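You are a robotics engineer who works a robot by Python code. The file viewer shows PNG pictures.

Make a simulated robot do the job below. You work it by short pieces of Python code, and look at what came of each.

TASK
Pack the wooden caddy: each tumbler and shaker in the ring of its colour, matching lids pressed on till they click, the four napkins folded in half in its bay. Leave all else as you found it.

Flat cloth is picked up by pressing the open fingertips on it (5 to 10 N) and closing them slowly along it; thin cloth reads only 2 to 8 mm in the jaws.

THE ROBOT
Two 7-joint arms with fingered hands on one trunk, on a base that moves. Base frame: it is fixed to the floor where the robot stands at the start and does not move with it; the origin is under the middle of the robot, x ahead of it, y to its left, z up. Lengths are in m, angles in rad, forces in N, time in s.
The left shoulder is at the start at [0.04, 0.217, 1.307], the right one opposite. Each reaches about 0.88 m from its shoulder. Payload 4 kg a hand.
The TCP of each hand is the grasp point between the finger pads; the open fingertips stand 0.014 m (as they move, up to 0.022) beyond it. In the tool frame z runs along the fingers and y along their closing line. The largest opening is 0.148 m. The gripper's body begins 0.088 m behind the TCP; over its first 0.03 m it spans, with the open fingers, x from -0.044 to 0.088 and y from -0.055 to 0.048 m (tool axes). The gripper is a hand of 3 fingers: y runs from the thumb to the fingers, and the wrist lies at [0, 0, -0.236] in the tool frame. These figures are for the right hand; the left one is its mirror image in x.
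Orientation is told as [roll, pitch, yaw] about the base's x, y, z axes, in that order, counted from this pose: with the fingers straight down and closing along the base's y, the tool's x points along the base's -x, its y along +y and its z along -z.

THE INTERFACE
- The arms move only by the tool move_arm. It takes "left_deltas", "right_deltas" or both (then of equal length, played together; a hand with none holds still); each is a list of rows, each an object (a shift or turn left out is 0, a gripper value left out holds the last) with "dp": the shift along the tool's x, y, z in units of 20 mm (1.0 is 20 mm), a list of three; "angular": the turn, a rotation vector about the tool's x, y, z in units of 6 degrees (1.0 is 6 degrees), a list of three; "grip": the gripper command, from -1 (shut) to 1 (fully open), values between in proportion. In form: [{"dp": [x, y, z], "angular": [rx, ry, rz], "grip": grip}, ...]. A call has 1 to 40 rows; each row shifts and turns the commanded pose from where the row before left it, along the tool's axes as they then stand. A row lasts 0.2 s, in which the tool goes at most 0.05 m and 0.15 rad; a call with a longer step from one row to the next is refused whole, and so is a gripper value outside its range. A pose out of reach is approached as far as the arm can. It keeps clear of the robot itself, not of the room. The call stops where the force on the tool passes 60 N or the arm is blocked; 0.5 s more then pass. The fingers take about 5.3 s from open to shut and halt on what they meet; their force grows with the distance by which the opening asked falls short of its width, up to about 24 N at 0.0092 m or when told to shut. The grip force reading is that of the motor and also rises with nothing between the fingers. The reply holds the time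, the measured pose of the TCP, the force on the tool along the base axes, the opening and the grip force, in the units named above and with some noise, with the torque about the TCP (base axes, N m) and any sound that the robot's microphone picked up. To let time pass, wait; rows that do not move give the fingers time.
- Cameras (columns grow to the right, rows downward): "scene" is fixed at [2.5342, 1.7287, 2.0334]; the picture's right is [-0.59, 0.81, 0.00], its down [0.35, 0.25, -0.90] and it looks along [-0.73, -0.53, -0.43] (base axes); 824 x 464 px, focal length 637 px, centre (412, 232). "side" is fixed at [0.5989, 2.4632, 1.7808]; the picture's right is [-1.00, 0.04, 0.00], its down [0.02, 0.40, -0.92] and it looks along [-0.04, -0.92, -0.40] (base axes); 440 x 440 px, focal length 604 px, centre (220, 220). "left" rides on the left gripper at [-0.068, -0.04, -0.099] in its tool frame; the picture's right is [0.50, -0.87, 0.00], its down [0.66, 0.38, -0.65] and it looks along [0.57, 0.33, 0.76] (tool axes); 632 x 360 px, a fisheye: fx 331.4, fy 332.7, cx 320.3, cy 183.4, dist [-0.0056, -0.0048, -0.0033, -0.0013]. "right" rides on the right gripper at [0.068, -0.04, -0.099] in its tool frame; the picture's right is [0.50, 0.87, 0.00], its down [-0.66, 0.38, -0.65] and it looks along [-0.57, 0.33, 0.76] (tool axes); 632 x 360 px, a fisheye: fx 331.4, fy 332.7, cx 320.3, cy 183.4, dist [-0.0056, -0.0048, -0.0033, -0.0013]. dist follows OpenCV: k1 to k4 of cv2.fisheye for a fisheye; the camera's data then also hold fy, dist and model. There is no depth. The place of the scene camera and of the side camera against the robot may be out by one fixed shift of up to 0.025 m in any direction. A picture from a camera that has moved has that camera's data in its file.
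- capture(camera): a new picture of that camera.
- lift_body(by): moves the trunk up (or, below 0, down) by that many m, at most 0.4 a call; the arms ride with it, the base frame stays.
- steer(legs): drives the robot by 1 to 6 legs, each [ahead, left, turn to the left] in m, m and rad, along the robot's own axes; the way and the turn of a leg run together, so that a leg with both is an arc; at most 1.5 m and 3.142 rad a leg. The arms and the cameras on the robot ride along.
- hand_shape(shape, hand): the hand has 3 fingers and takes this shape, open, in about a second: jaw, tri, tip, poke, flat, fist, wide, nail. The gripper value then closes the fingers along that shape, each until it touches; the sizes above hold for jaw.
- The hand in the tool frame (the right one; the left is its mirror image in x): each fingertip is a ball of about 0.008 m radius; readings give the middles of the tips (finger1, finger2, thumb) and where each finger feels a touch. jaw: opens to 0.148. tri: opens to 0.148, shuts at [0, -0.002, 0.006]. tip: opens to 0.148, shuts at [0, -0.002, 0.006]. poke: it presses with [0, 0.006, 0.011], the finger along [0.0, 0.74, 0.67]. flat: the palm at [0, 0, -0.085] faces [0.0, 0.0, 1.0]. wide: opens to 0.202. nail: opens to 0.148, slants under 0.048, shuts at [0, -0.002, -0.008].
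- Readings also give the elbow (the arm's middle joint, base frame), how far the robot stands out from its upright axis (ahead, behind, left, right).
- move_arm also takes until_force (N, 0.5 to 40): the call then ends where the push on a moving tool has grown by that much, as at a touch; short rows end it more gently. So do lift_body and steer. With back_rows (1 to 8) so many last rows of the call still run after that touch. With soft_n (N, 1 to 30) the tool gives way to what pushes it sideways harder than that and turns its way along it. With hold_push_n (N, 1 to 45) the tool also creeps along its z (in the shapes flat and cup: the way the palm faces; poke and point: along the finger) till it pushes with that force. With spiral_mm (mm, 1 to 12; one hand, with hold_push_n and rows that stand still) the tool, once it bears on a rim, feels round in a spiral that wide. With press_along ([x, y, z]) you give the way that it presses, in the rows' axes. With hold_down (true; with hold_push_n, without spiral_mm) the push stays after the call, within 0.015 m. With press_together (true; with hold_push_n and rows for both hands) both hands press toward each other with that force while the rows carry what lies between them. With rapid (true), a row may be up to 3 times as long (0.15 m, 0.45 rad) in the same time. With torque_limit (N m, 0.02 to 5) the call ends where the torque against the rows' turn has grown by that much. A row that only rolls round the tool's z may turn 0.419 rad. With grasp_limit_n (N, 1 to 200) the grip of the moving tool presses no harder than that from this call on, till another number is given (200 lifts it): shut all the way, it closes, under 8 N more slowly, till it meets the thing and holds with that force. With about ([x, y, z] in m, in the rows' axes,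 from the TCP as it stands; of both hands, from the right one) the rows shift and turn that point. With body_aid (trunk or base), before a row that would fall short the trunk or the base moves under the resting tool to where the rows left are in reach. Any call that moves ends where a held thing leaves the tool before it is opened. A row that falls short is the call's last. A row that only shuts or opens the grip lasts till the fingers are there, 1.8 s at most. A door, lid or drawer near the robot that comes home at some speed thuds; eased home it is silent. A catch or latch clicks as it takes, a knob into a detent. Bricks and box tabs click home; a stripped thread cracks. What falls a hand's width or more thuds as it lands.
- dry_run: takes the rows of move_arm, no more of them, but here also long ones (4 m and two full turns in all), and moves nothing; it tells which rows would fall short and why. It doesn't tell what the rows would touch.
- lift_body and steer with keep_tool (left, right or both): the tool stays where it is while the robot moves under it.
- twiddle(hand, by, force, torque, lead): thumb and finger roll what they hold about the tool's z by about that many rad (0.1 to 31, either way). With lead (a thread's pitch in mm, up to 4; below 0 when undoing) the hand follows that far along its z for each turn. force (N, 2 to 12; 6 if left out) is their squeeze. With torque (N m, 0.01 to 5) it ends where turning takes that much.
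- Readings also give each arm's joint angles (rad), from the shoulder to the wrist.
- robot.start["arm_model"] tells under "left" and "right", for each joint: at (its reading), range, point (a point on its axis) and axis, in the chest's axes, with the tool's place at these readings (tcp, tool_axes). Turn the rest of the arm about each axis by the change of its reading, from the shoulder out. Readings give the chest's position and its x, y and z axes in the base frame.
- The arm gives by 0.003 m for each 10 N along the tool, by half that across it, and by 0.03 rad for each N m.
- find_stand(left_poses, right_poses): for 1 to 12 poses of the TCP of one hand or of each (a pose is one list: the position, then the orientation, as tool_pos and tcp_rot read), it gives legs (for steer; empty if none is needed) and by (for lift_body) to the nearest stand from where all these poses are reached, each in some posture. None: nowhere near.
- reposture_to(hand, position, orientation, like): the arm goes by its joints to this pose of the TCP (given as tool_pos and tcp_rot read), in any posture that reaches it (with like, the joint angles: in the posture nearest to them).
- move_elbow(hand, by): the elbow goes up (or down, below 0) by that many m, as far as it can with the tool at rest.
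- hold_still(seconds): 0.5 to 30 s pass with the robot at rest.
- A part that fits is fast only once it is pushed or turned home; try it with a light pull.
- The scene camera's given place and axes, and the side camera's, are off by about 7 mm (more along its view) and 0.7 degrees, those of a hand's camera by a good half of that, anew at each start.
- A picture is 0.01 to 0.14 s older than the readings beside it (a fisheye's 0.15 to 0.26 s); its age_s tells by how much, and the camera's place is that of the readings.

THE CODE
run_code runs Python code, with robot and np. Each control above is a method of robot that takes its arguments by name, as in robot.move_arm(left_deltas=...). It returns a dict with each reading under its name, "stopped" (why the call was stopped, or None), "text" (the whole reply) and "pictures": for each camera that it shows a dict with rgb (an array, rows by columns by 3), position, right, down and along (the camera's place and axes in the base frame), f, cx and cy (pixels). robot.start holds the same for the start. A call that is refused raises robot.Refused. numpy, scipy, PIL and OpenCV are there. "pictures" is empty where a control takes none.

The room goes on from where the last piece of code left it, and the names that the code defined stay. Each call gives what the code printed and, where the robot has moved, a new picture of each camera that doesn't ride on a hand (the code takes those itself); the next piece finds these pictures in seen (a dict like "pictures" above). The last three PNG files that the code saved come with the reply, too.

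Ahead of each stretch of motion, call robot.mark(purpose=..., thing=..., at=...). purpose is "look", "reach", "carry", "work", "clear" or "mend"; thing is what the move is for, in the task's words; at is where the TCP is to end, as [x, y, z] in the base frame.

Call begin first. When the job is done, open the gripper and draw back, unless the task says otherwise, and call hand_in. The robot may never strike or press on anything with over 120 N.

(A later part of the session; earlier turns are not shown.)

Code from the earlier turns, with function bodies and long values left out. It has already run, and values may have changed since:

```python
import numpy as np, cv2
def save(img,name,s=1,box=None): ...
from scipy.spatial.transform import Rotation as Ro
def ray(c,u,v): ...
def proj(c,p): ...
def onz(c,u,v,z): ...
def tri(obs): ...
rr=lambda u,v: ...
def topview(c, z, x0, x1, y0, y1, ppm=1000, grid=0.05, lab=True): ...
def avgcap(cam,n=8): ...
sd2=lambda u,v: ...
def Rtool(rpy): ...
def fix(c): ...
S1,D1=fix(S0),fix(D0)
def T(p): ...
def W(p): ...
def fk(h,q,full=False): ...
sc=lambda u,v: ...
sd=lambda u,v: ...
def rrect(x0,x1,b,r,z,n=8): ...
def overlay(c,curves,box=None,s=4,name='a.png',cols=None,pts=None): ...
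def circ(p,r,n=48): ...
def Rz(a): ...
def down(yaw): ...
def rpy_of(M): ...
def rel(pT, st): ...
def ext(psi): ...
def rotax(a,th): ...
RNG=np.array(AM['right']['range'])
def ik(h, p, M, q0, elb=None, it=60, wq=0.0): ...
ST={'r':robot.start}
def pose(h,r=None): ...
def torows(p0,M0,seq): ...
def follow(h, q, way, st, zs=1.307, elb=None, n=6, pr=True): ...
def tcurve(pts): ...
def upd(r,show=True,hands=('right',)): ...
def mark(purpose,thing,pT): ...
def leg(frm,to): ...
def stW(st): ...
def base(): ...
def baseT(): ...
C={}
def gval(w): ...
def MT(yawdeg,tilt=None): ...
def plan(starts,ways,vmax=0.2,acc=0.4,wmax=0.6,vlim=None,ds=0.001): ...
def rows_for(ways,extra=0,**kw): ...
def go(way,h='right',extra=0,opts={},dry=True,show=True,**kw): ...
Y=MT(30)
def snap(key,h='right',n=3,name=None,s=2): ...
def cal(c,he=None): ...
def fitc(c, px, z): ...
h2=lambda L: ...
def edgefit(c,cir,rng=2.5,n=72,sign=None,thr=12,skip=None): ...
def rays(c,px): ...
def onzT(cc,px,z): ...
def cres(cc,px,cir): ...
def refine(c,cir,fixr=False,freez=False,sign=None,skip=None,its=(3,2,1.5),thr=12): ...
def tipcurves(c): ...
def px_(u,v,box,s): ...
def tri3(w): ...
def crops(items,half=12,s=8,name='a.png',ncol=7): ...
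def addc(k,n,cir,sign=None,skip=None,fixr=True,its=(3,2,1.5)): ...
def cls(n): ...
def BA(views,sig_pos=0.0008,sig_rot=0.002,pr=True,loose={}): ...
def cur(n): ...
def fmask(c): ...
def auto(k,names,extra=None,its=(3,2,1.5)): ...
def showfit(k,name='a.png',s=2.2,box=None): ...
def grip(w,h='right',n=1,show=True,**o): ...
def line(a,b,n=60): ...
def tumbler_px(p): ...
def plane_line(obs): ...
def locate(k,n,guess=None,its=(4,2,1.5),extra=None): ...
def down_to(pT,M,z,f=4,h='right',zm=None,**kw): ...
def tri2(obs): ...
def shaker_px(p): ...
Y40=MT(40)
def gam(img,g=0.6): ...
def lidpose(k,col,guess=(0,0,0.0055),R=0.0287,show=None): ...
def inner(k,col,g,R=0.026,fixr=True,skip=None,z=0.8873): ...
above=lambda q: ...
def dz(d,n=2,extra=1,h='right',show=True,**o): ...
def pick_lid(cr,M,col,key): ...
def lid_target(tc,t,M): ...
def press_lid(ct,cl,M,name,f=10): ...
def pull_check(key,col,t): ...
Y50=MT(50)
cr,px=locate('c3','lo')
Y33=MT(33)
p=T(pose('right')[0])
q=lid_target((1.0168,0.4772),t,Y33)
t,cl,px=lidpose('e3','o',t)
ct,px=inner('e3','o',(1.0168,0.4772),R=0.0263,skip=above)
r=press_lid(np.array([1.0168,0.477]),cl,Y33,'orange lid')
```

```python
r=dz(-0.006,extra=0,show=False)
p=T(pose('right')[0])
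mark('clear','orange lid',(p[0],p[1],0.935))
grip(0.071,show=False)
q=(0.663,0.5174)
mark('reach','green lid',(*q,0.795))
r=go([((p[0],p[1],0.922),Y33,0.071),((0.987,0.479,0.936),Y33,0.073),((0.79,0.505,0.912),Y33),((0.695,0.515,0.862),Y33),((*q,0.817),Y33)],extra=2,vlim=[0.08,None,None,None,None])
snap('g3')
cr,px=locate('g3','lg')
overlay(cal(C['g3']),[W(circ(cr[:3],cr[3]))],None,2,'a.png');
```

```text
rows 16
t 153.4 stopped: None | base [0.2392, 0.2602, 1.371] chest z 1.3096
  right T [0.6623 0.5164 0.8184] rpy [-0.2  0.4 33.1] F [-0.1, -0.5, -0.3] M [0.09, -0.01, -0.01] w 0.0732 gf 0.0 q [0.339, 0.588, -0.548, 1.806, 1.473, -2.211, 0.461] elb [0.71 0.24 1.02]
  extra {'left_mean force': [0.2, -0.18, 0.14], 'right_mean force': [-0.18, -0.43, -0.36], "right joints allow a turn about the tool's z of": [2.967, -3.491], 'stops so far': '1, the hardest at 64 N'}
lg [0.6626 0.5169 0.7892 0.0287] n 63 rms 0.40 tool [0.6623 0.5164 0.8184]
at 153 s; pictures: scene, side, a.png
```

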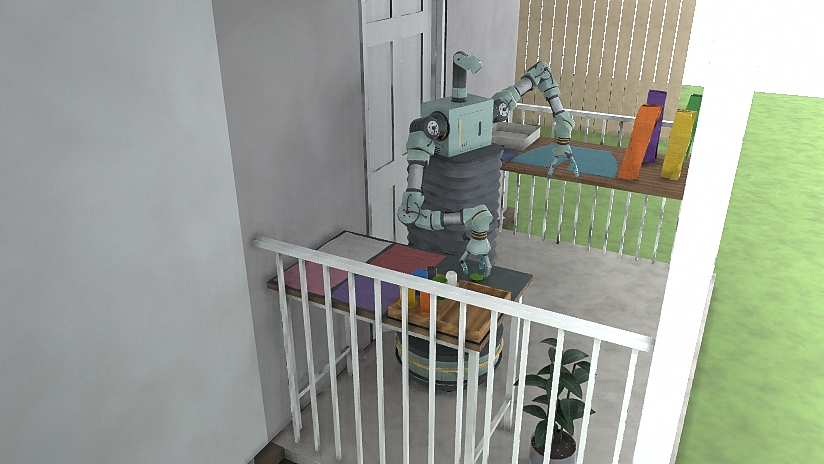

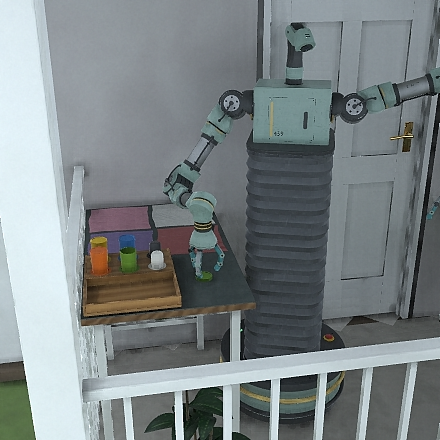

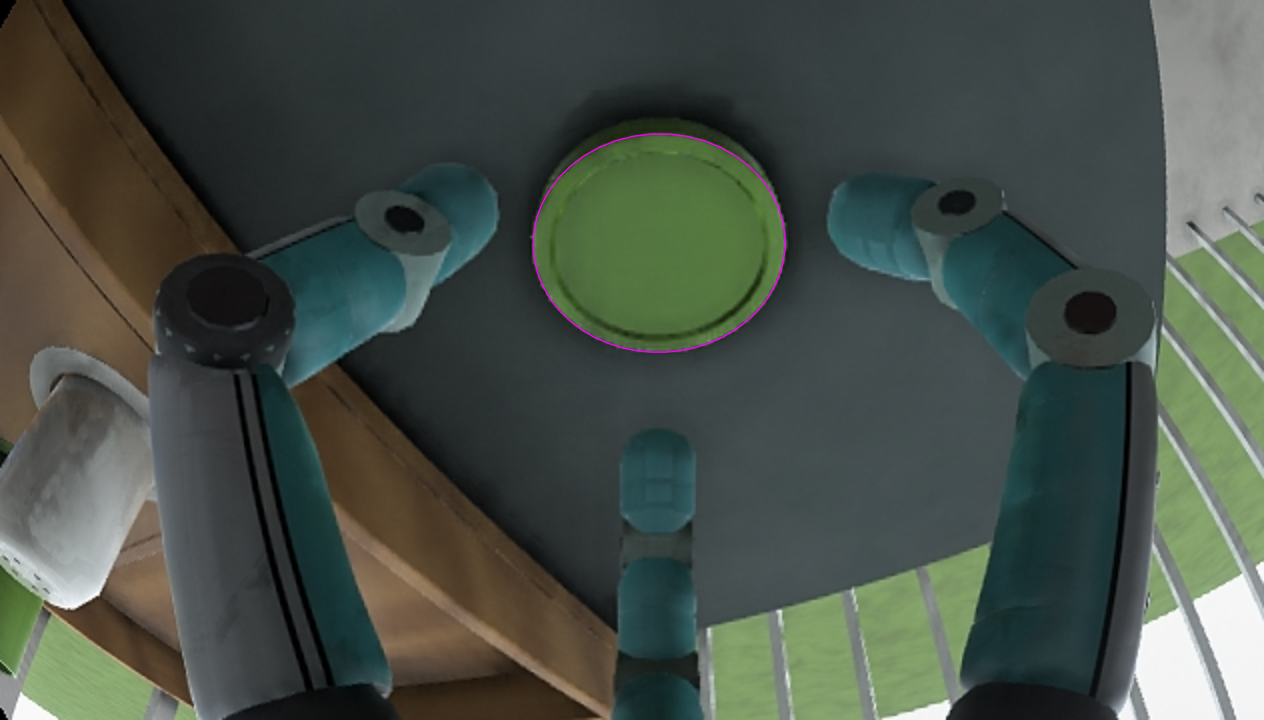

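```python
t=pick_lid((0.6628,0.5171),Y33,'g','h3')
p=T(pose('right')[0]); q=lid_target((0.9177,0.4765),t,Y40)
mark('carry','green lid',(*q,0.905))
r=go([((p[0],p[1],0.835),Y33),((0.715,0.508,0.905),Y33),((0.79,0.496,0.932),MT(37)),((0.885,0.481,0.933),Y40),((*q,0.921),Y40)],extra=3,vlim=[0.08,None,None,None,None])
snap('i3',name='a.png',n=4)
t,cl,px=lidpose('i3','g',t)
ct,px=inner('i3','g',(0.9177,0.4765),R=0.0263,skip=above)
overlay(cal(C['i3']),[W(circ(ct[:3],ct[3])),W(circ(cl[:3],cl[3]))],(220,0,440,220),4,'b.png');
```

```text
touch z 0.7951 True
t 156.4 stopped: None | base [0.2392, 0.2602, 1.371] chest z 1.3092
  right T [0.663  0.5166 0.7949] rpy [ 0.2 -0.1 33.1] F [-0.1, -0.3, -0.1] M [0.07, -0.05, -0.01] w 0.052 gf 16.3 q [0.298, 0.553, -0.52, 1.754, 1.363, -2.129, 0.356] elb [0.7  0.24 1.01]
  extra {'left_mean force': [0.13, -0.03, -0.05], 'right_mean force': [0.09, -0.12, 0.42], 'right_touch': [[0.0254, 0.014, 0.006], [-0.0253, 0.0142, 0.0062], [-0.0004, -0.0269, 0.0058]], "right joints allow a turn about the tool's z of": [3.142, -3.316], 'stops so far': '1, the hardest at 64 N'}
lid in tool [-0.0007  0.0009  0.0052] table [0.6631 0.5177 0.7897] n 49 rms 0.33
rows 16
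t 159.9 stopped: None | base [0.2392, 0.2602, 1.371] chest z 1.31
  right T [0.9173 0.4752 0.9215] rpy [ 0.  -0.2 40.2] F [-0.6, -0.6, 0.3] M [0.09, -0.1, -0.01] w 0.052 gf 15.9 q [0.482, 0.86, -0.169, 1.401, 1.691, -2.276, -0.241] elb [0.8  0.22 1.11]
  extra {'left_mean force': [0.04, -0.07, -0.05], 'right_mean force': [0.02, -0.69, -0.04], 'right_touch': [[0.0242, 0.0128, 0.0056], [-0.0241, 0.0131, 0.0062], [0.0003, -0.0268, 0.0063]], "right joints allow a turn about the tool's z of": [3.316, -2.793], 'stops so far': '1, the hardest at 64 N'}
lid in tool [-0.0006  0.0008  0.0046] table [0.9172 0.4762 0.9169] n 33 rms 0.43
i3 g inner [0.9174 0.4757 0.8873 0.0263] 15 0.40
at 160 s; pictures: scene, side, a.png, b.png
```

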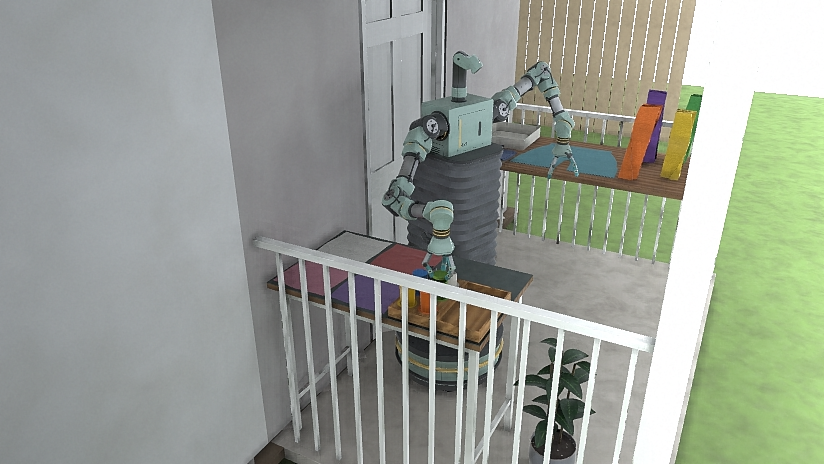

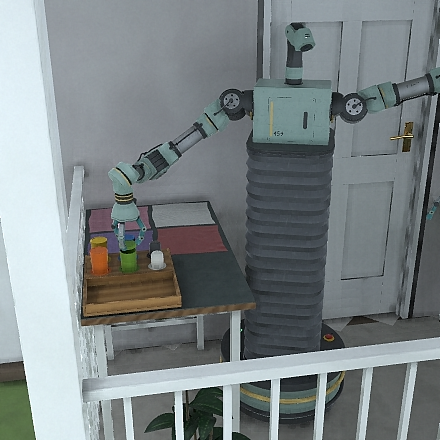

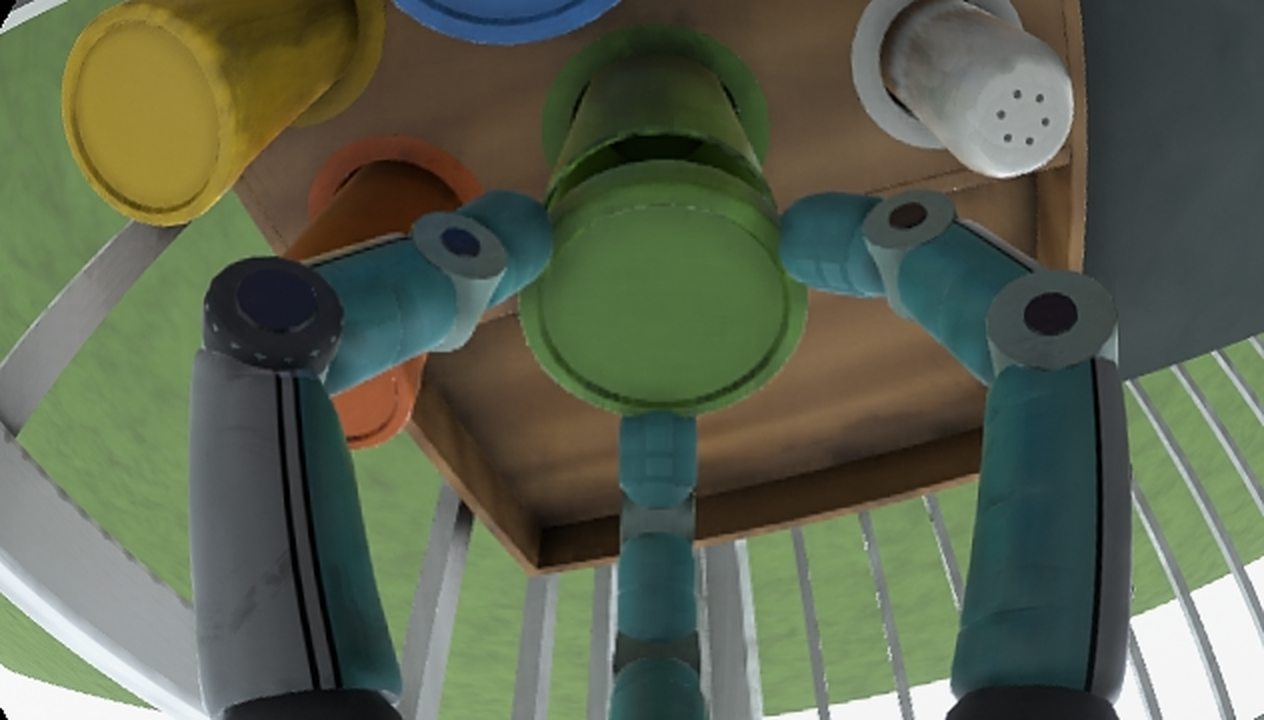

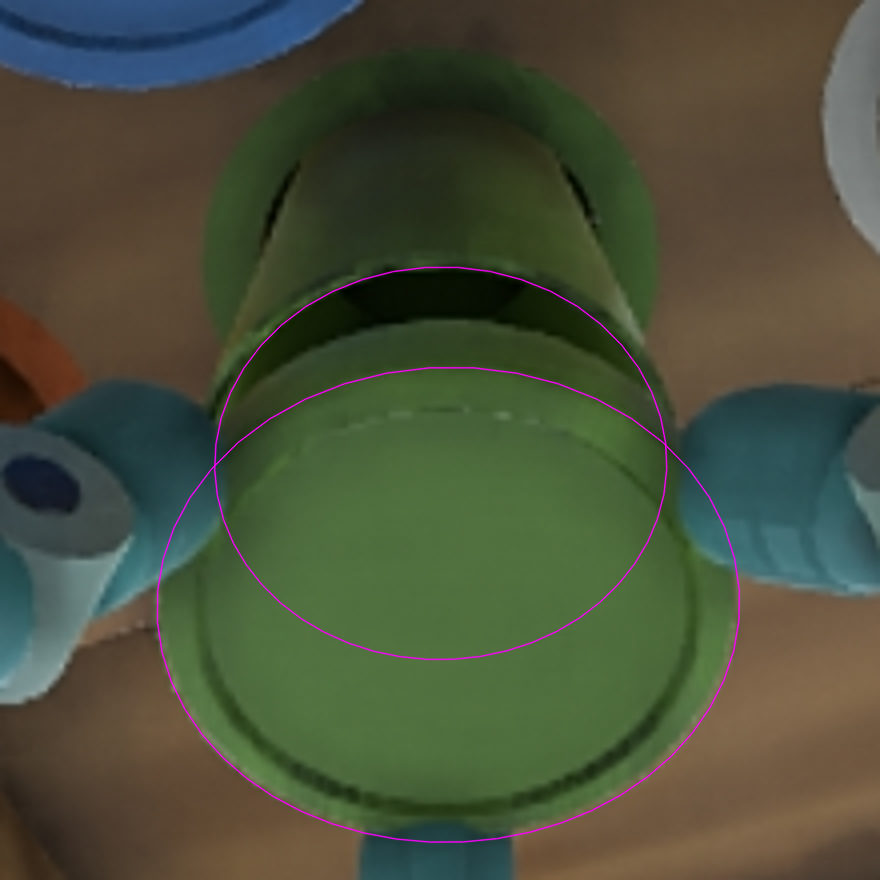

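```python
r=press_lid(ct+[0,0.0003,0,0],cl,Y40,'green lid')
if r.get('heard'): z0=pull_check('j3','g',t)
```

```text
rows 6
t 161.7 stopped: stopped in row 6 (right hand): the force on the tool changed by as much as was asked; the commanded pose now lies on the row's line, as far along as the tool got | base [0.2392, 0.2602, 1.371] chest z 1.31
  right T [0.9185 0.4756 0.9048] rpy [ 0.   0.3 39.7] F [-0.1, -0.9, 1.8] M [0.17, -0.05, -0.01] w 0.0524 gf 15.4 q [0.478, 0.838, -0.169, 1.354, 1.637, -2.231, -0.291] elb [0.79 0.23 1.1 ]
  extra {'right_touch': [[0.025, 0.0129, 0.0055], [-0.0239, 0.0127, 0.0067], [0.0003, -0.0275, 0.0061]], "right joints allow a turn about the tool's z of": [3.316, -2.618], 'heard': 'snap', 'stops so far': '1, the hardest at 64 N', 'stopped in row 6 (right hand)': "the force on the tool changed by as much as was asked; the commanded pose now lies on the row's line, as far along as the tool got"}
t 162.7 stopped: None | base [0.2392, 0.2602, 1.371] chest z 1.31
  right T [0.9179 0.4755 0.91  ] rpy [ 0.   0.3 39.7] F [0.3, -1.4, -0.9] M [0.25, 0.04, -0.02] w 0.052 gf 15.8 q [0.482, 0.848, -0.176, 1.367, 1.66, -2.244, -0.271] elb [0.79 0.23 1.11]
  extra {'left_mean force': [0.12, 0.01, -0.15], 'right_mean force': [0.25, -1.0, -0.94], 'right_touch': [[0.0254, 0.013, 0.0067], [-0.0253, 0.0136, 0.0063], [0.0005, -0.0277, 0.0061]], "right joints allow a turn about the tool's z of": [3.316, -2.618], 'stops so far': '1, the hardest at 64 N'}
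lid in tool [-0.0008  0.0005  0.005 ] table [0.9182 0.4764 0.905 ] n 27 rms 0.43
at 163 s; pictures: scene, side, a.png
```

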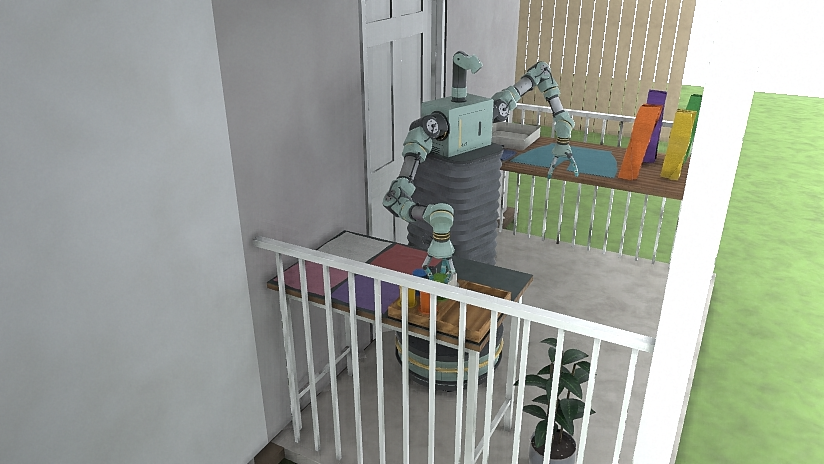

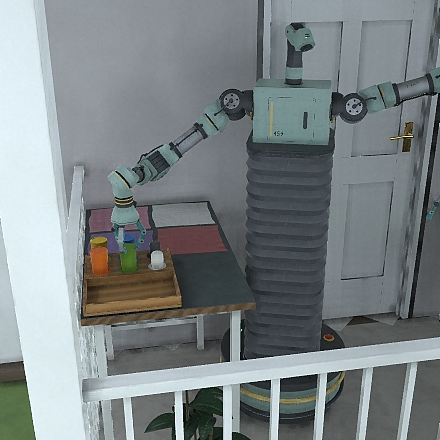

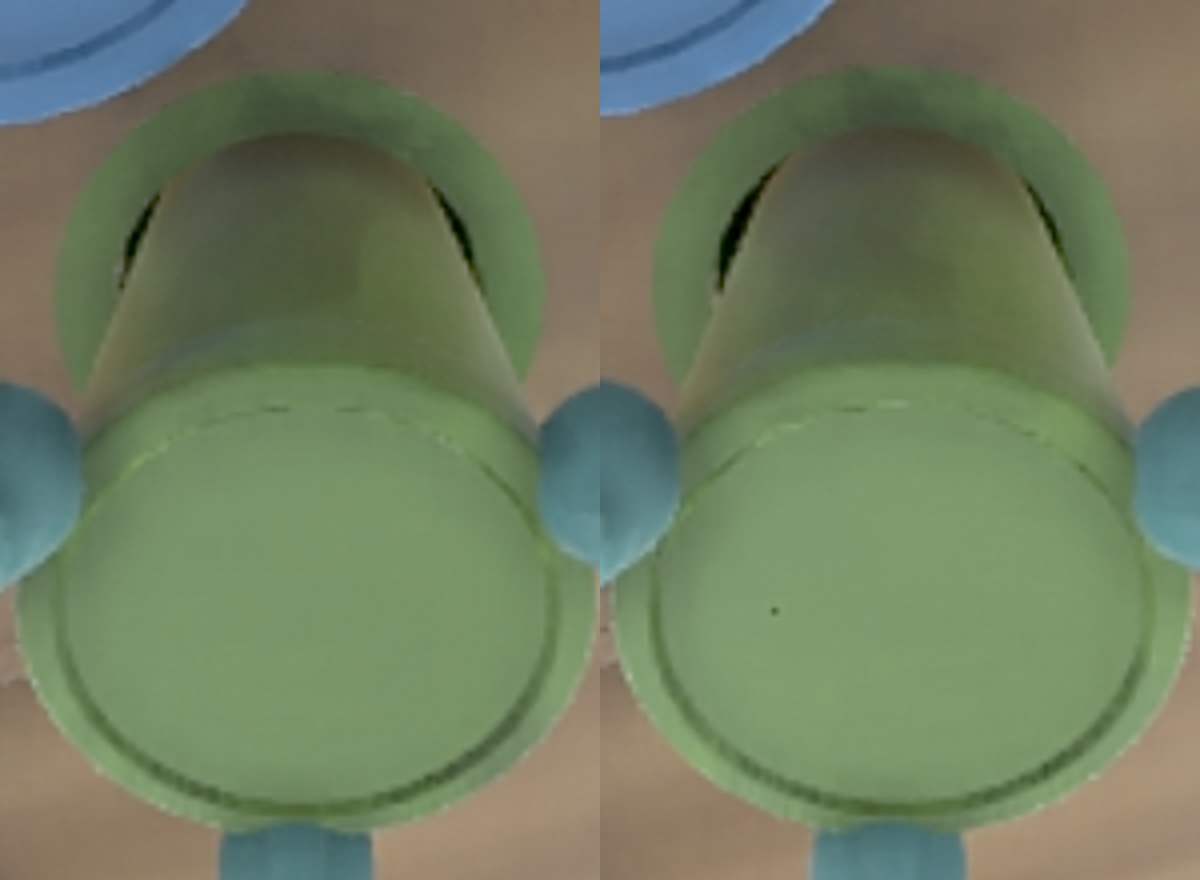

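```python
r=dz(-0.0052,extra=0,show=False)
p=T(pose('right')[0])
mark('clear','green lid',(p[0],p[1],0.935))
r=grip(0.071)
def topT(c,z,u0,u1,v0,v1,ppm=1000,grid=0.05):
    c=cal(c); d=dict(c); d['position']=T(c['position'])
    for a in('right','down','along'): d[a]=T(c[a])
    return topview(d,z,u0,u1,v0,v1,ppm,grid)
save(topT(C['0'],0.780,0.48,1.12,-0.27,0.42,1500),'a.png')
# recalibrate the fixed cameras on known points
obsD=[((184,418),(1.0148,0.3905,0.821)),((184,484),(1.0155,0.4748,0.821)),((349,405),(0.9176,0.3905,0.821)),((356,468),(0.9176,0.4745,0.821)),((512,390),(0.8205,0.3903,0.821)),((523,454),(0.8203,0.4748,0.821)),((679,275),(0.7156,0.3695,0.8766)),((733,325),(0.6925,0.4434,0.8766)),((887,311),(0.601,0.4425,0.8766)),((771,436),(0.6926,0.5895,0.8766)),((792,524),(0.6935,0.6635,0.8595)),((967,512),(0.596,0.6645,0.8595))]
obsD=[((70+(u+.5)/6-.5,190+(v+.5)/6-.5),p) for (u,v),p in obsD]
rr0=lambda u,v:T(onz(cal(C['0']),*h2([(u,v)])[0],0.780))
NC=dict(tnr=rr0(163,48),w_nr=rr0(189,83),w_nl=rr0(727,259),w_fl=rr0(547,559),r_nr=rr0(773,269),r_fr=rr0(580,563),r_fl=rr0(867,620),k_nl=rr0(545,573),p_nr=rr0(577,578),k_fl=rr0(477,684),p_fr=rr0(498,688))
for k,v in NC.items(): print(k,v)
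print('red nl',T(onz(cal(C['c3']),*h2([(809,43)])[0],0.78)),'table edge',T(onz(cal(C['c3']),*h2([(882,100)])[0],0.779)),T(onz(cal(C['c3']),*h2([(823,708)])[0],0.779)))
print('bay corners top',[T(onz(cal(C[k]),*h2([uv])[0],0.8205)) for k,uv in [('l',(1250,112)),('l',(1209,395)),('l',(722,552)),('r',(893,545)),('n',(503,573)),('n',(1073,208))]])
print('bay floor',tri2([('l',(1187,362)),('r',(878,504)),('s',(889,562)),('g',(1244,455))]),tri2([('l',(718,493)),('n',(505,533)),('g',(824,628)),('m',(467,620))]))
save(topT(C['l'],0.8205,0.72,1.12,0.42,0.75,2000),'b.png')
```

```text
t 164.6 stopped: None | base [0.2392, 0.2602, 1.371] chest z 1.31
  right T [0.9177 0.475  0.9052] rpy [ 0.   0.3 39.7] F [-0.6, -0.5, 0.0] M [0.09, -0.1, 0.0] w 0.0704 gf 0.0 q [0.475, 0.841, -0.171, 1.36, 1.642, -2.229, -0.286] elb [0.79 0.23 1.1 ]
  extra {'left_mean force': [0.14, 0.0, -0.15], 'right_mean force': [-0.68, -0.63, 0.36], "right joints allow a turn about the tool's z of": [3.316, -2.618], 'stops so far': '1, the hardest at 64 N'}
tnr [ 0.522 -0.213  0.78 ]
w_nr [ 0.5357 -0.1962  0.78  ]
w_nl [0.539  0.0537 0.78  ]
w_fl [0.7903 0.048  0.78  ]
r_nr [0.5355 0.0745 0.78  ]
r_fr [0.7855 0.0699 0.78  ]
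r_fl [0.79  0.316 0.78 ]
k_nl [0.8085 0.0517 0.78  ]
p_nr [0.8052 0.0741 0.78  ]
k_fl [1.0504 0.0477 0.78  ]
p_fr [1.0487 0.0689 0.78  ]
red nl [0.5403 0.3242 0.78  ] table edge [0.5243 0.3386 0.779 ] [0.524  0.6973 0.779 ]
bay corners top [array([0.777 , 0.5233, 0.8205]), array([0.775 , 0.6896, 0.8205]), array([1.0635, 0.6887, 0.8205]), array([0.7715, 0.6909, 0.8205]), array([1.0598, 0.6896, 0.8205]), array([0.7719, 0.5247, 0.8205])]
bay floor (array([0.7736, 0.6894, 0.794 ]), [array([0.5, 0.2]), array([-0.1, -0.8]), array([0.1, 0.5]), array([-0.5,  0.1])]) (array([1.0615, 0.6871, 0.7906]), [array([1.5, 5.9]), array([ 0.3, -2.4]), array([-0.9, -1.4]), array([-1., -1.])])
at 165 s; pictures: scene, side, a.png, b.png
```

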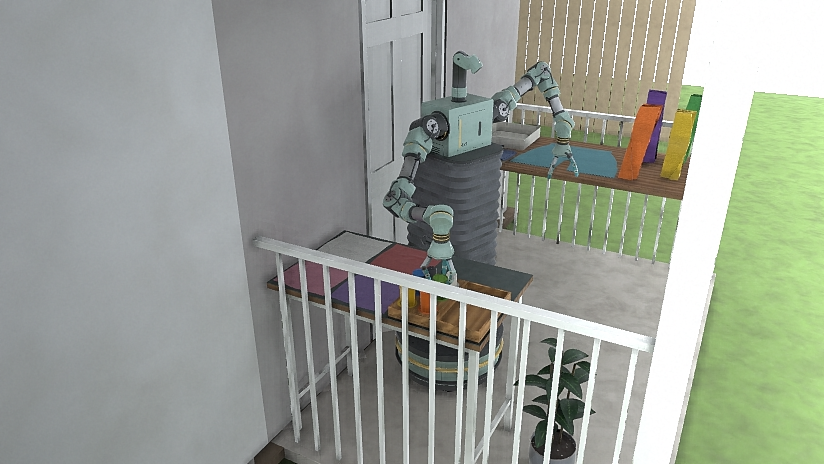

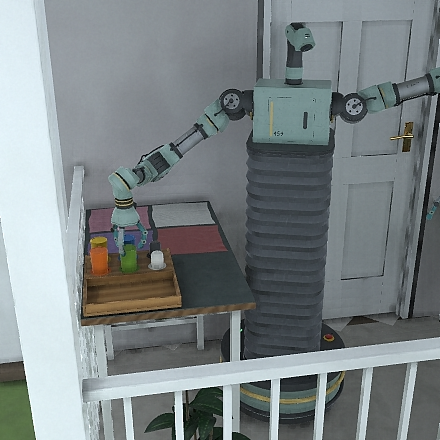

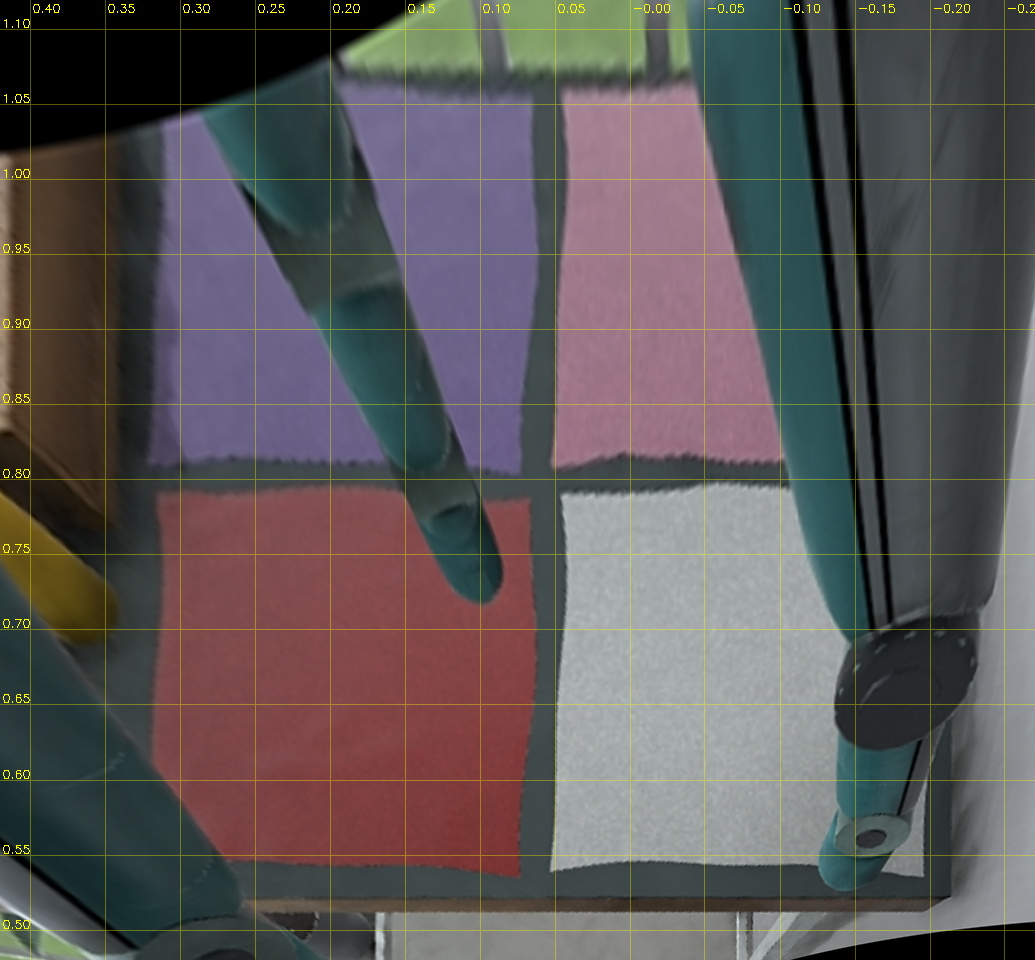

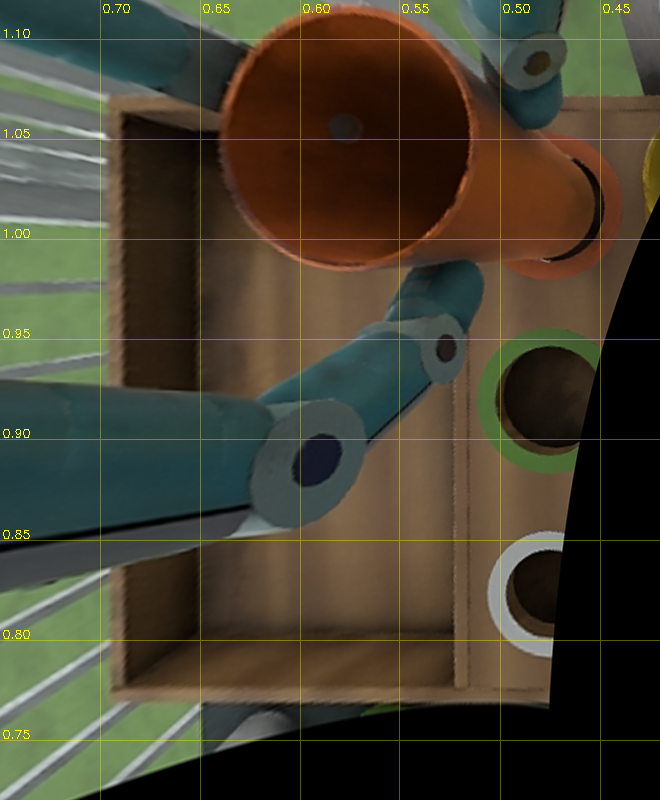

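```python
def MTt(yaw,az=0,tilt=0):
    # hand turned by yaw, then leaned so that its wrist goes toward azimuth az by tilt degrees
    a=np.radians(az); ax=np.array([-np.sin(a),np.cos(a),0])
    return Ro.from_rotvec(ax*np.radians(tilt)).as_matrix()@down(np.radians(yaw))
def segd(a,b,c,d):
    s=np.linspace(0,1,12)[:,None]; A=a+(b-a)*s; Bq=c+(d-c)*s
    return np.linalg.norm(A[:,None]-Bq[None],axis=-1).min()
def caps(h,q,st,zs):
    t,R,pts,ax=fk(h,q,True); f=lambda p:Rz(st[2])@p+[st[0],st[1],zs]
    cam=t+R@np.array([0.068 if h=='right' else -0.068,-0.04,-0.11])
    return [('up',f(pts[1]),f(pts[3]),0.06),('fore',f(pts[3]),f(pts[5]),0.052),('wr',f(pts[5]),f(pts[5]),0.068),('hand',f(pts[5]),f(t+R@[0,0,-0.1]),0.05),('fing',f(t+R@[0,0,-0.1]),f(t+R@[0,0,-0.04]),0.052),('cam',f(cam),f(cam),0.025)]
OBST=[((1.015,0.391),0.029,0.901),((0.918,0.391),0.029,0.901),((1.017,0.476),0.029,0.901),((0.918,0.476),0.029,0.901),((0.82,0.39),0.021,0.871),((0.82,0.475),0.021,0.871)]
def envd(cs):
    best=(9,'')
    for n,a,b,r in cs:
        for p in a+(b-a)*np.linspace(0,1,10)[:,None]:
            ds=[(p[1]+0.235-r,'wall'),(np.hypot(max(1.072-p[0],0),max(p[2]-0.98,0))-r,'rail')]
            if p[0]>0.45 and n not in('fing',): ds.append((p[2]-0.82-r if (p[0]>0.72 and p[1]>0.3) else p[2]-0.78-r,'table'))
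            for c_,R,z in OBST: ds.append((np.hypot(max(np.hypot(*(p[:2]-c_))-R,0),max(p[2]-z,0))-r,'cup'))
            d,w=min(ds); best=min(best,(round(d,3),n+'-'+w))
    return best
def sim2(qs,way,st,zs,n=6,elb=None):
    qs=dict(qs)
    for name,d in way:
        worst={h:0 for h in d}; ee={h:(9,'') for h in d}; aa=(9,'')
        ini_={h:fk(h,qs[h]) for h in d}
        for s in np.linspace(0,1,n+1)[1:]:
            for h,(pT,M) in d.items():
                pc=rel(pT,st)-[0,0,zs]; Mc=Rz(-st[2])@M; t0,R0_=ini_[h]
                Ms=R0_@Ro.from_rotvec(s*Ro.from_matrix(R0_.T@Mc).as_rotvec()).as_matrix()
                qs[h],e1,e2,pts=ik(h,t0+(pc-t0)*s,Ms,qs[h],it=25,elb=None if elb is None else elb[h]); worst[h]=max(worst[h],e1+0.1*e2)
                ee[h]=min(ee[h],envd(caps(h,qs[h],st,zs)))
            cl_,cr_=caps('left',qs['left'],st,zs),caps('right',qs['right'],st,zs)
            aa=min(aa,min((round(segd(a[1],a[2],b[1],b[2])-a[3]-b[3],3),a[0]+'-'+b[0]) for a in cl_ for b in cr_))
        print(name,'arms',float(aa[0]),aa[1])
        for h in d:
            q=qs[h]; mg=np.minimum(q-RNG[:,0],RNG[:,1]-q)
            print('    %-5s'%h,np.round(q,2),'err %.3f'%worst[h],'mg %.2f(j%d)'%(mg.min(),mg.argmin()+1),'elb',np.round(caps(h,q,st,zs)[0][2],2),float(ee[h][0]),ee[h][1])
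    return qs
q0={'left':np.array(ST['r']['left_joint angles']),'right':np.array(ST['r']['right_joint angles'])}
print(q0)
stB=(0.295,0.44,0.0)
def cycle(yl=180,yr=0):
    return [('pre',{'left':((0.667,0.28,0.85),MT(yl)),'right':((0.667,0.11,0.85),MT(yr))}),
('pick',{'left':((0.667,0.28,0.796),MT(yl)),'right':((0.667,0.11,0.796),MT(yr))}),
('lift',{'left':((0.667,0.27,0.95),MT(yl)),'right':((0.667,0.12,0.95),MT(yr))}),
('mid',{'left':((0.72,0.60,0.96),MTt(yl-45,130,10)),'right':((0.615,0.495,0.96),MTt(yr-45,220,10))}),
('out',{'left':((0.99,0.73,0.95),MTt(yl-90,150,35)),'right':((0.84,0.73,0.95),MTt(yr-90,200,35))}),
('low',{'left':((0.99,0.71,0.87),MTt(yl-90,150,35)),'right':((0.84,0.71,0.87),MTt(yr-90,200,35))}),
('end',{'left':((0.99,0.555,0.815),MTt(yl-90,140,35)),'right':((0.84,0.555,0.815),MTt(yr-90,185,30))})]
sim2(q0,[('half',{'left':((0.55,0.75,0.9),MT(90)),'right':((0.70,0.13,0.87),MT(10))})]+cycle(),stB,1.22);
```

```text
{'left': array([ 0.344,  1.991, -1.3  ,  1.993, -1.662,  0.689, -1.721]), 'right': array([ 0.475,  0.841, -0.171,  1.36 ,  1.642, -2.229, -0.286])}
half arms 0.313 up-up
    left  [ 0.57  1.27 -0.84  2.5  -2.58  2.03  0.51] err 0.028 mg 0.01(j4) elb [0.42 1.   1.12] 0.148 hand-table
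    right [ 0.59  0.85 -0.59  2.04  2.07 -2.5   0.03] err 0.000 mg 0.36(j6) elb [ 0.5  -0.04  1.02] 0.094 hand-table
pre arms 0.034 wr-wr
    left  [ 1.06 -0.19 -1.42  1.48 -2.85  2.17  2.4 ] err 0.002 mg 0.01(j5) elb [0.64 0.56 1.05] 0.102 fing-cup
    right [ 0.42  0.91 -0.5   2.11  1.97 -2.41  0.11] err 0.000 mg 0.40(j4) elb [ 0.45 -0.06  1.01] 0.118 up-wall
pick arms 0.034 wr-wr
    left  [ 0.98 -0.19 -1.48  1.39 -2.85  2.03  2.42] err 0.000 mg 0.01(j5) elb [0.63 0.56 1.03] 0.066 hand-table
    right [ 0.28  0.79 -0.4   2.02  1.76 -2.36 -0.07] err 0.000 mg 0.49(j4) elb [ 0.43 -0.03  0.97] 0.066 hand-table
lift arms 0.014 wr-wr
    left  [ 1.28 -0.23 -1.36  1.52 -2.71  2.3   2.42] err 0.000 mg 0.15(j5) elb [0.67 0.54 1.13] 0.092 hand-table
    right [ 0.82  1.04 -0.72  2.21  2.34 -2.48  0.38] err 0.000 mg 0.30(j4) elb [ 0.5  -0.08  1.1 ] 0.092 hand-table
mid arms 0.017 wr-wr
    left  [ 1.28  0.78 -1.29  2.17 -2.4   1.93  1.5 ] err 0.000 mg 0.35(j4) elb [0.6  0.89 1.15] 0.109 fing-cup
    right [ 1.3   0.09 -1.43  2.2   2.05 -2.24  2.05] err 0.000 mg 0.31(j4) elb [0.69 0.22 1.13] 0.117 up-wall
out arms 0.028 fing-fing
    left  [ 1.26  0.76 -1.23  1.22 -2.07  1.17  0.08] err 0.000 mg 0.79(j5) elb [0.61 0.88 1.14] 0.05 fing-rail
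    right [ 1.24 -0.39 -1.35  0.95  1.08 -1.64  1.88] err 0.074 mg 0.01(j2) elb [0.64 0.39 1.12] 0.138 fing-cup
low arms 0.028 fing-fing
    left  [ 1.12  0.68 -1.22  1.14 -2.09  1.02  0.11] err 0.000 mg 0.77(j5) elb [0.61 0.86 1.1 ] 0.05 fing-rail
    right [ 1.15 -0.39 -1.52  0.93  1.   -1.44  1.88] err 0.028 mg 0.01(j2) elb [0.63 0.39 1.09] 0.076 hand-table
end arms 0.03 fing-fing
    left  [ 1.07  0.39 -1.25  1.02 -2.18  0.96  0.29] err 0.000 mg 0.68(j5) elb [0.64 0.77 1.06] 0.023 fing-cup
    right [ 1.09 -0.07 -1.56  1.34  1.08 -1.67  1.99] err 0.000 mg 0.34(j2) elb [0.65 0.28 1.05] 0.005 fing-cup
at 165 s; pictures: none, as the robot has not moved
```

```python
print('left rail',T(onz(D1,250,360,0.98)),T(onz(D1,400,345,0.98)))
stP=(0.29,0.34,0.0); stQ=(0.29,0.59,0.0); zs=1.22
qs=sim2(q0,[('half',{'left':((0.60,0.68,0.875),MT(90)),'right':((0.70,0.15,0.87),MT(10))})]+cycle()[:3],stP,zs,n=8)
qP=dict(qs)
print('--Q')
qs=sim2(qs,[('mid',{'left':((0.80,0.70,0.97),MTt(135,130,15)),'right':((0.69,0.59,0.97),MTt(-45,220,15))})]+cycle()[4:]+[('up',{'left':((0.97,0.6,0.95),MTt(90,140,30)),'right':((0.82,0.6,0.95),MTt(-90,190,25))}),('back',{'left':((0.667,0.56,0.9),MT(180)),'right':((0.72,0.3,0.9),MT(-10))})],stQ,zs)
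print('--slides')
qs=sim2(qP,[(n,{'left':((0.64,0.42,0.87),MT(180)),'right':(p,MT(y))}) for n,p,y in [('pur',(0.875,0.194,0.796),-30),('pur2',(0.607,0.194,0.796),-30),('wh',(0.667,-0.015,0.796),0),('wh2',(0.667,0.254,0.796),0),('pink',(0.895,-0.035,0.796),-15),('pink2',(0.627,0.234,0.796),-15)]],stP,zs)
```

```text
left rail [0.6716 1.2587 0.98  ] [0.3216 1.2663 0.98  ]
half arms 0.313 up-up
    left  [ 0.55  1.24 -0.81  2.33 -2.57  1.96  0.33] err 0.000 mg 0.18(j4) elb [0.42 0.89 1.11] 0.144 hand-table
    right [ 0.79  0.63 -0.89  2.06  2.1  -2.56  0.4 ] err 0.000 mg 0.30(j6) elb [ 0.56 -0.07  1.01] 0.026 wr-wall
pre arms 0.034 wr-wr
    left  [ 1.05  0.08 -1.4   1.78 -2.85  2.22  2.38] err 0.000 mg 0.01(j5) elb [0.65 0.56 1.04] 0.099 fing-cup
    right [ 0.64  0.74 -0.81  2.16  2.01 -2.49  0.46] err 0.000 mg 0.35(j4) elb [ 0.51 -0.11  1.  ] 0.066 up-wall
pick arms 0.034 wr-wr
    left  [ 0.98  0.09 -1.46  1.7  -2.85  2.07  2.41] err 0.000 mg 0.01(j5) elb [0.63 0.56 1.02] 0.066 hand-table
    right [ 0.45  0.66 -0.69  2.07  1.79 -2.46  0.28] err 0.000 mg 0.40(j6) elb [ 0.48 -0.09  0.96] 0.066 hand-table
lift arms 0.014 wr-wr
    left  [ 1.27  0.04 -1.34  1.84 -2.69  2.34  2.43] err 0.000 mg 0.18(j5) elb [0.68 0.54 1.12] 0.085 hand-table
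    right [ 1.03  0.81 -0.99  2.25  2.36 -2.49  0.71] err 0.000 mg 0.26(j4) elb [ 0.57 -0.13  1.09] 0.05 up-wall
--Q
mid arms 0.022 wr-wr
    left  [ 1.31  0.61 -1.27  1.87 -2.4   1.84  1.4 ] err 0.000 mg 0.46(j5) elb [0.64 0.99 1.15] 0.128 fing-cup
    right [ 1.21  0.31 -1.24  2.16  1.98 -2.27  1.73] err 0.000 mg 0.35(j4) elb [0.67 0.29 1.1 ] 0.126 fing-cup
out arms 0.032 fing-fing
    left  [ 1.28  0.52 -1.29  1.3  -2.32  1.21  0.44] err 0.000 mg 0.54(j5) elb [0.65 0.96 1.13] 0.05 fing-rail
    right [ 1.03 -0.09 -1.13  1.57  1.13 -2.02  1.94] err 0.000 mg 0.31(j2) elb [0.65 0.43 1.05] 0.151 fing-cup
low arms 0.032 fing-fing
    left  [ 1.15  0.45 -1.29  1.2  -2.37  1.07  0.47] err 0.000 mg 0.49(j5) elb [0.64 0.94 1.09] 0.05 fing-rail
    right [ 0.92 -0.01 -1.21  1.54  0.94 -1.79  1.84] err 0.000 mg 0.39(j2) elb [0.63 0.4  1.01] 0.082 hand-table
end arms 0.033 fing-fing
    left  [ 1.11  0.05 -1.27  0.78 -2.33  0.95  0.44] err 0.000 mg 0.45(j2) elb [0.66 0.8  1.06] 0.023 fing-cup
    right [ 0.85  0.29 -1.22  1.7   1.   -1.81  1.77] err 0.000 mg 0.70(j2) elb [0.6  0.29 0.99] 0.005 fing-cup
up arms 0.036 fing-fing
    left  [ 1.33  0.26 -1.33  1.18 -2.32  1.33  0.52] err 0.000 mg 0.54(j5) elb [0.68 0.87 1.14] 0.031 fing-cup
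    right [ 1.1   0.19 -1.14  1.81  1.56 -2.27  2.12] err 0.000 mg 0.59(j6) elb [0.66 0.33 1.07] 0.013 fing-cup
back arms 0.021 fing-fing
    left  [ 1.14  0.16 -1.36  1.91 -2.78  2.31  2.38] err 0.000 mg 0.08(j5) elb [0.66 0.83 1.07] 0.072 fing-cup
    right [ 0.85  0.87 -0.84  1.99  2.09 -2.37  0.39] err 0.000 mg 0.50(j6) elb [0.53 0.11 1.07] 0.047 fing-cup
--slides
pur arms 0.032 wr-wr
    left  [ 1.06  0.47 -1.38  2.18 -2.76  2.22  2.41] err 0.000 mg 0.10(j5) elb [0.63 0.7  1.06] 0.111 fing-cup
    right [ 0.86  0.15 -0.61  1.09  1.34 -2.22  0.2 ] err 0.000 mg 0.55(j2) elb [0.62 0.08 1.  ] 0.066 hand-table
pur2 arms 0.102 wr-wr
    left  [ 1.06  0.47 -1.38  2.18 -2.76  2.22  2.41] err 0.000 mg 0.10(j5) elb [0.63 0.7  1.06] 0.114 fing-cup
    right [ 0.48  0.54 -0.92  2.24  1.88 -2.64  1.26] err 0.000 mg 0.22(j6) elb [ 0.49 -0.04  0.94] 0.066 hand-table
wh arms 0.136 wr-wr
    left  [ 1.06  0.47 -1.38  2.18 -2.76  2.22  2.41] err 0.000 mg 0.10(j5) elb [0.63 0.7  1.06] 0.114 fing-cup
    right [ 0.2   0.63 -0.13  1.98  1.87 -2.69 -0.06] err 0.000 mg 0.17(j6) elb [ 0.42 -0.09  0.93] 0.066 hand-table
wh2 arms 0.048 wr-wr
    left  [ 1.06  0.47 -1.38  2.18 -2.76  2.22  2.41] err 0.000 mg 0.10(j5) elb [0.63 0.7  1.06] 0.114 fing-cup
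    right [ 0.57  0.32 -0.91  1.98  1.88 -2.72  0.71] err 0.000 mg 0.15(j6) elb [0.54 0.03 0.93] 0.066 hand-table
pink arms 0.1 wr-wr
    left  [ 1.06  0.47 -1.38  2.18 -2.76  2.22  2.41] err 0.000 mg 0.10(j5) elb [0.63 0.7  1.06] 0.114 fing-cup
    right [ 0.9   0.35 -0.22  0.79  1.09 -2.07 -0.7 ] err 0.000 mg 0.75(j2) elb [0.62 0.   1.03] 0.066 hand-table
pink2 arms 0.064 wr-wr
    left  [ 1.06  0.47 -1.38  2.18 -2.76  2.22  2.41] err 0.000 mg 0.10(j5) elb [0.63 0.7  1.06] 0.114 fing-cup
    right [ 0.51  0.4  -0.93  2.14  1.94 -2.76  1.1 ] err 0.000 mg 0.10(j6) elb [0.51 0.   0.93] 0.066 hand-table
at 165 s; pictures: none, as the robot has not moved
```

```python
p=T(pose('right')[0])
mark('reach','red napkin',(0.667,0.10,0.796))
r=go([((p[0],p[1],0.925),Y40,0.071),((0.895,0.44,0.945),MT(37),0.05),((0.76,0.17,0.955),MT(15))],extra=1,vlim=[0.08,None,None])
snap('n0',name='a.png')
stP=(0.287,0.36,0.0)
print(leg(base(),stW(stP)))
r=upd(robot.steer(legs=[leg(base(),stW(stP))],keep_tool='right'),hands=('left','right'))
print(baseT())
snap('n1',name='b.png');
```

```text
rows 14
t 168.3 stopped: None | base [0.2391, 0.2602, 1.371] chest z 1.3108
  right T [0.7605 0.17   0.9539] rpy [ 0.1  0.  15. ] F [-0.1, 0.2, -0.1] M [-0.04, 0.0, -0.01] w 0.0496 gf 0.0 q [-0.951, 0.71, 0.929, 2.421, 1.909, -2.225, 0.276] elb [ 0.67 -0.09  1.14]
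  extra {"right joints allow a turn about the tool's z of": [2.793, -3.491], 'stops so far': '1, the hardest at 64 N'}
[0.09536814741045835, 0.11083367635891223, -1.227883001336465]
t 178.9 stopped: None | base [0.2293, 0.3989, 0.112] chest z 1.3094
  left T [0.4705 0.9411 0.9629] rpy [ 0.   0.2 -1.8] F [0.3, -0.4, -0.5] M [0.06, 0.01, 0.01] w 0.148 gf 0.0 q [0.344, 1.995, -1.3, 1.995, -1.66, 0.688, -1.723] elb [0.31 0.92 1.43]
  right T [0.7556 0.1564 0.9528] rpy [ 0.1 -0.3 13.1] F [-0.5, -0.2, -0.4] M [0.03, -0.11, -0.01] w 0.0496 gf 0.0 q [0.798, 0.522, -0.796, 1.819, 2.011, -2.585, 0.122] elb [ 0.57 -0.03  1.1 ]
  extra {'stops so far': '1, the hardest at 64 N'}
[ 0.2839  0.3621 -0.0311]
at 179 s; pictures: scene, side, a.png, b.png
```

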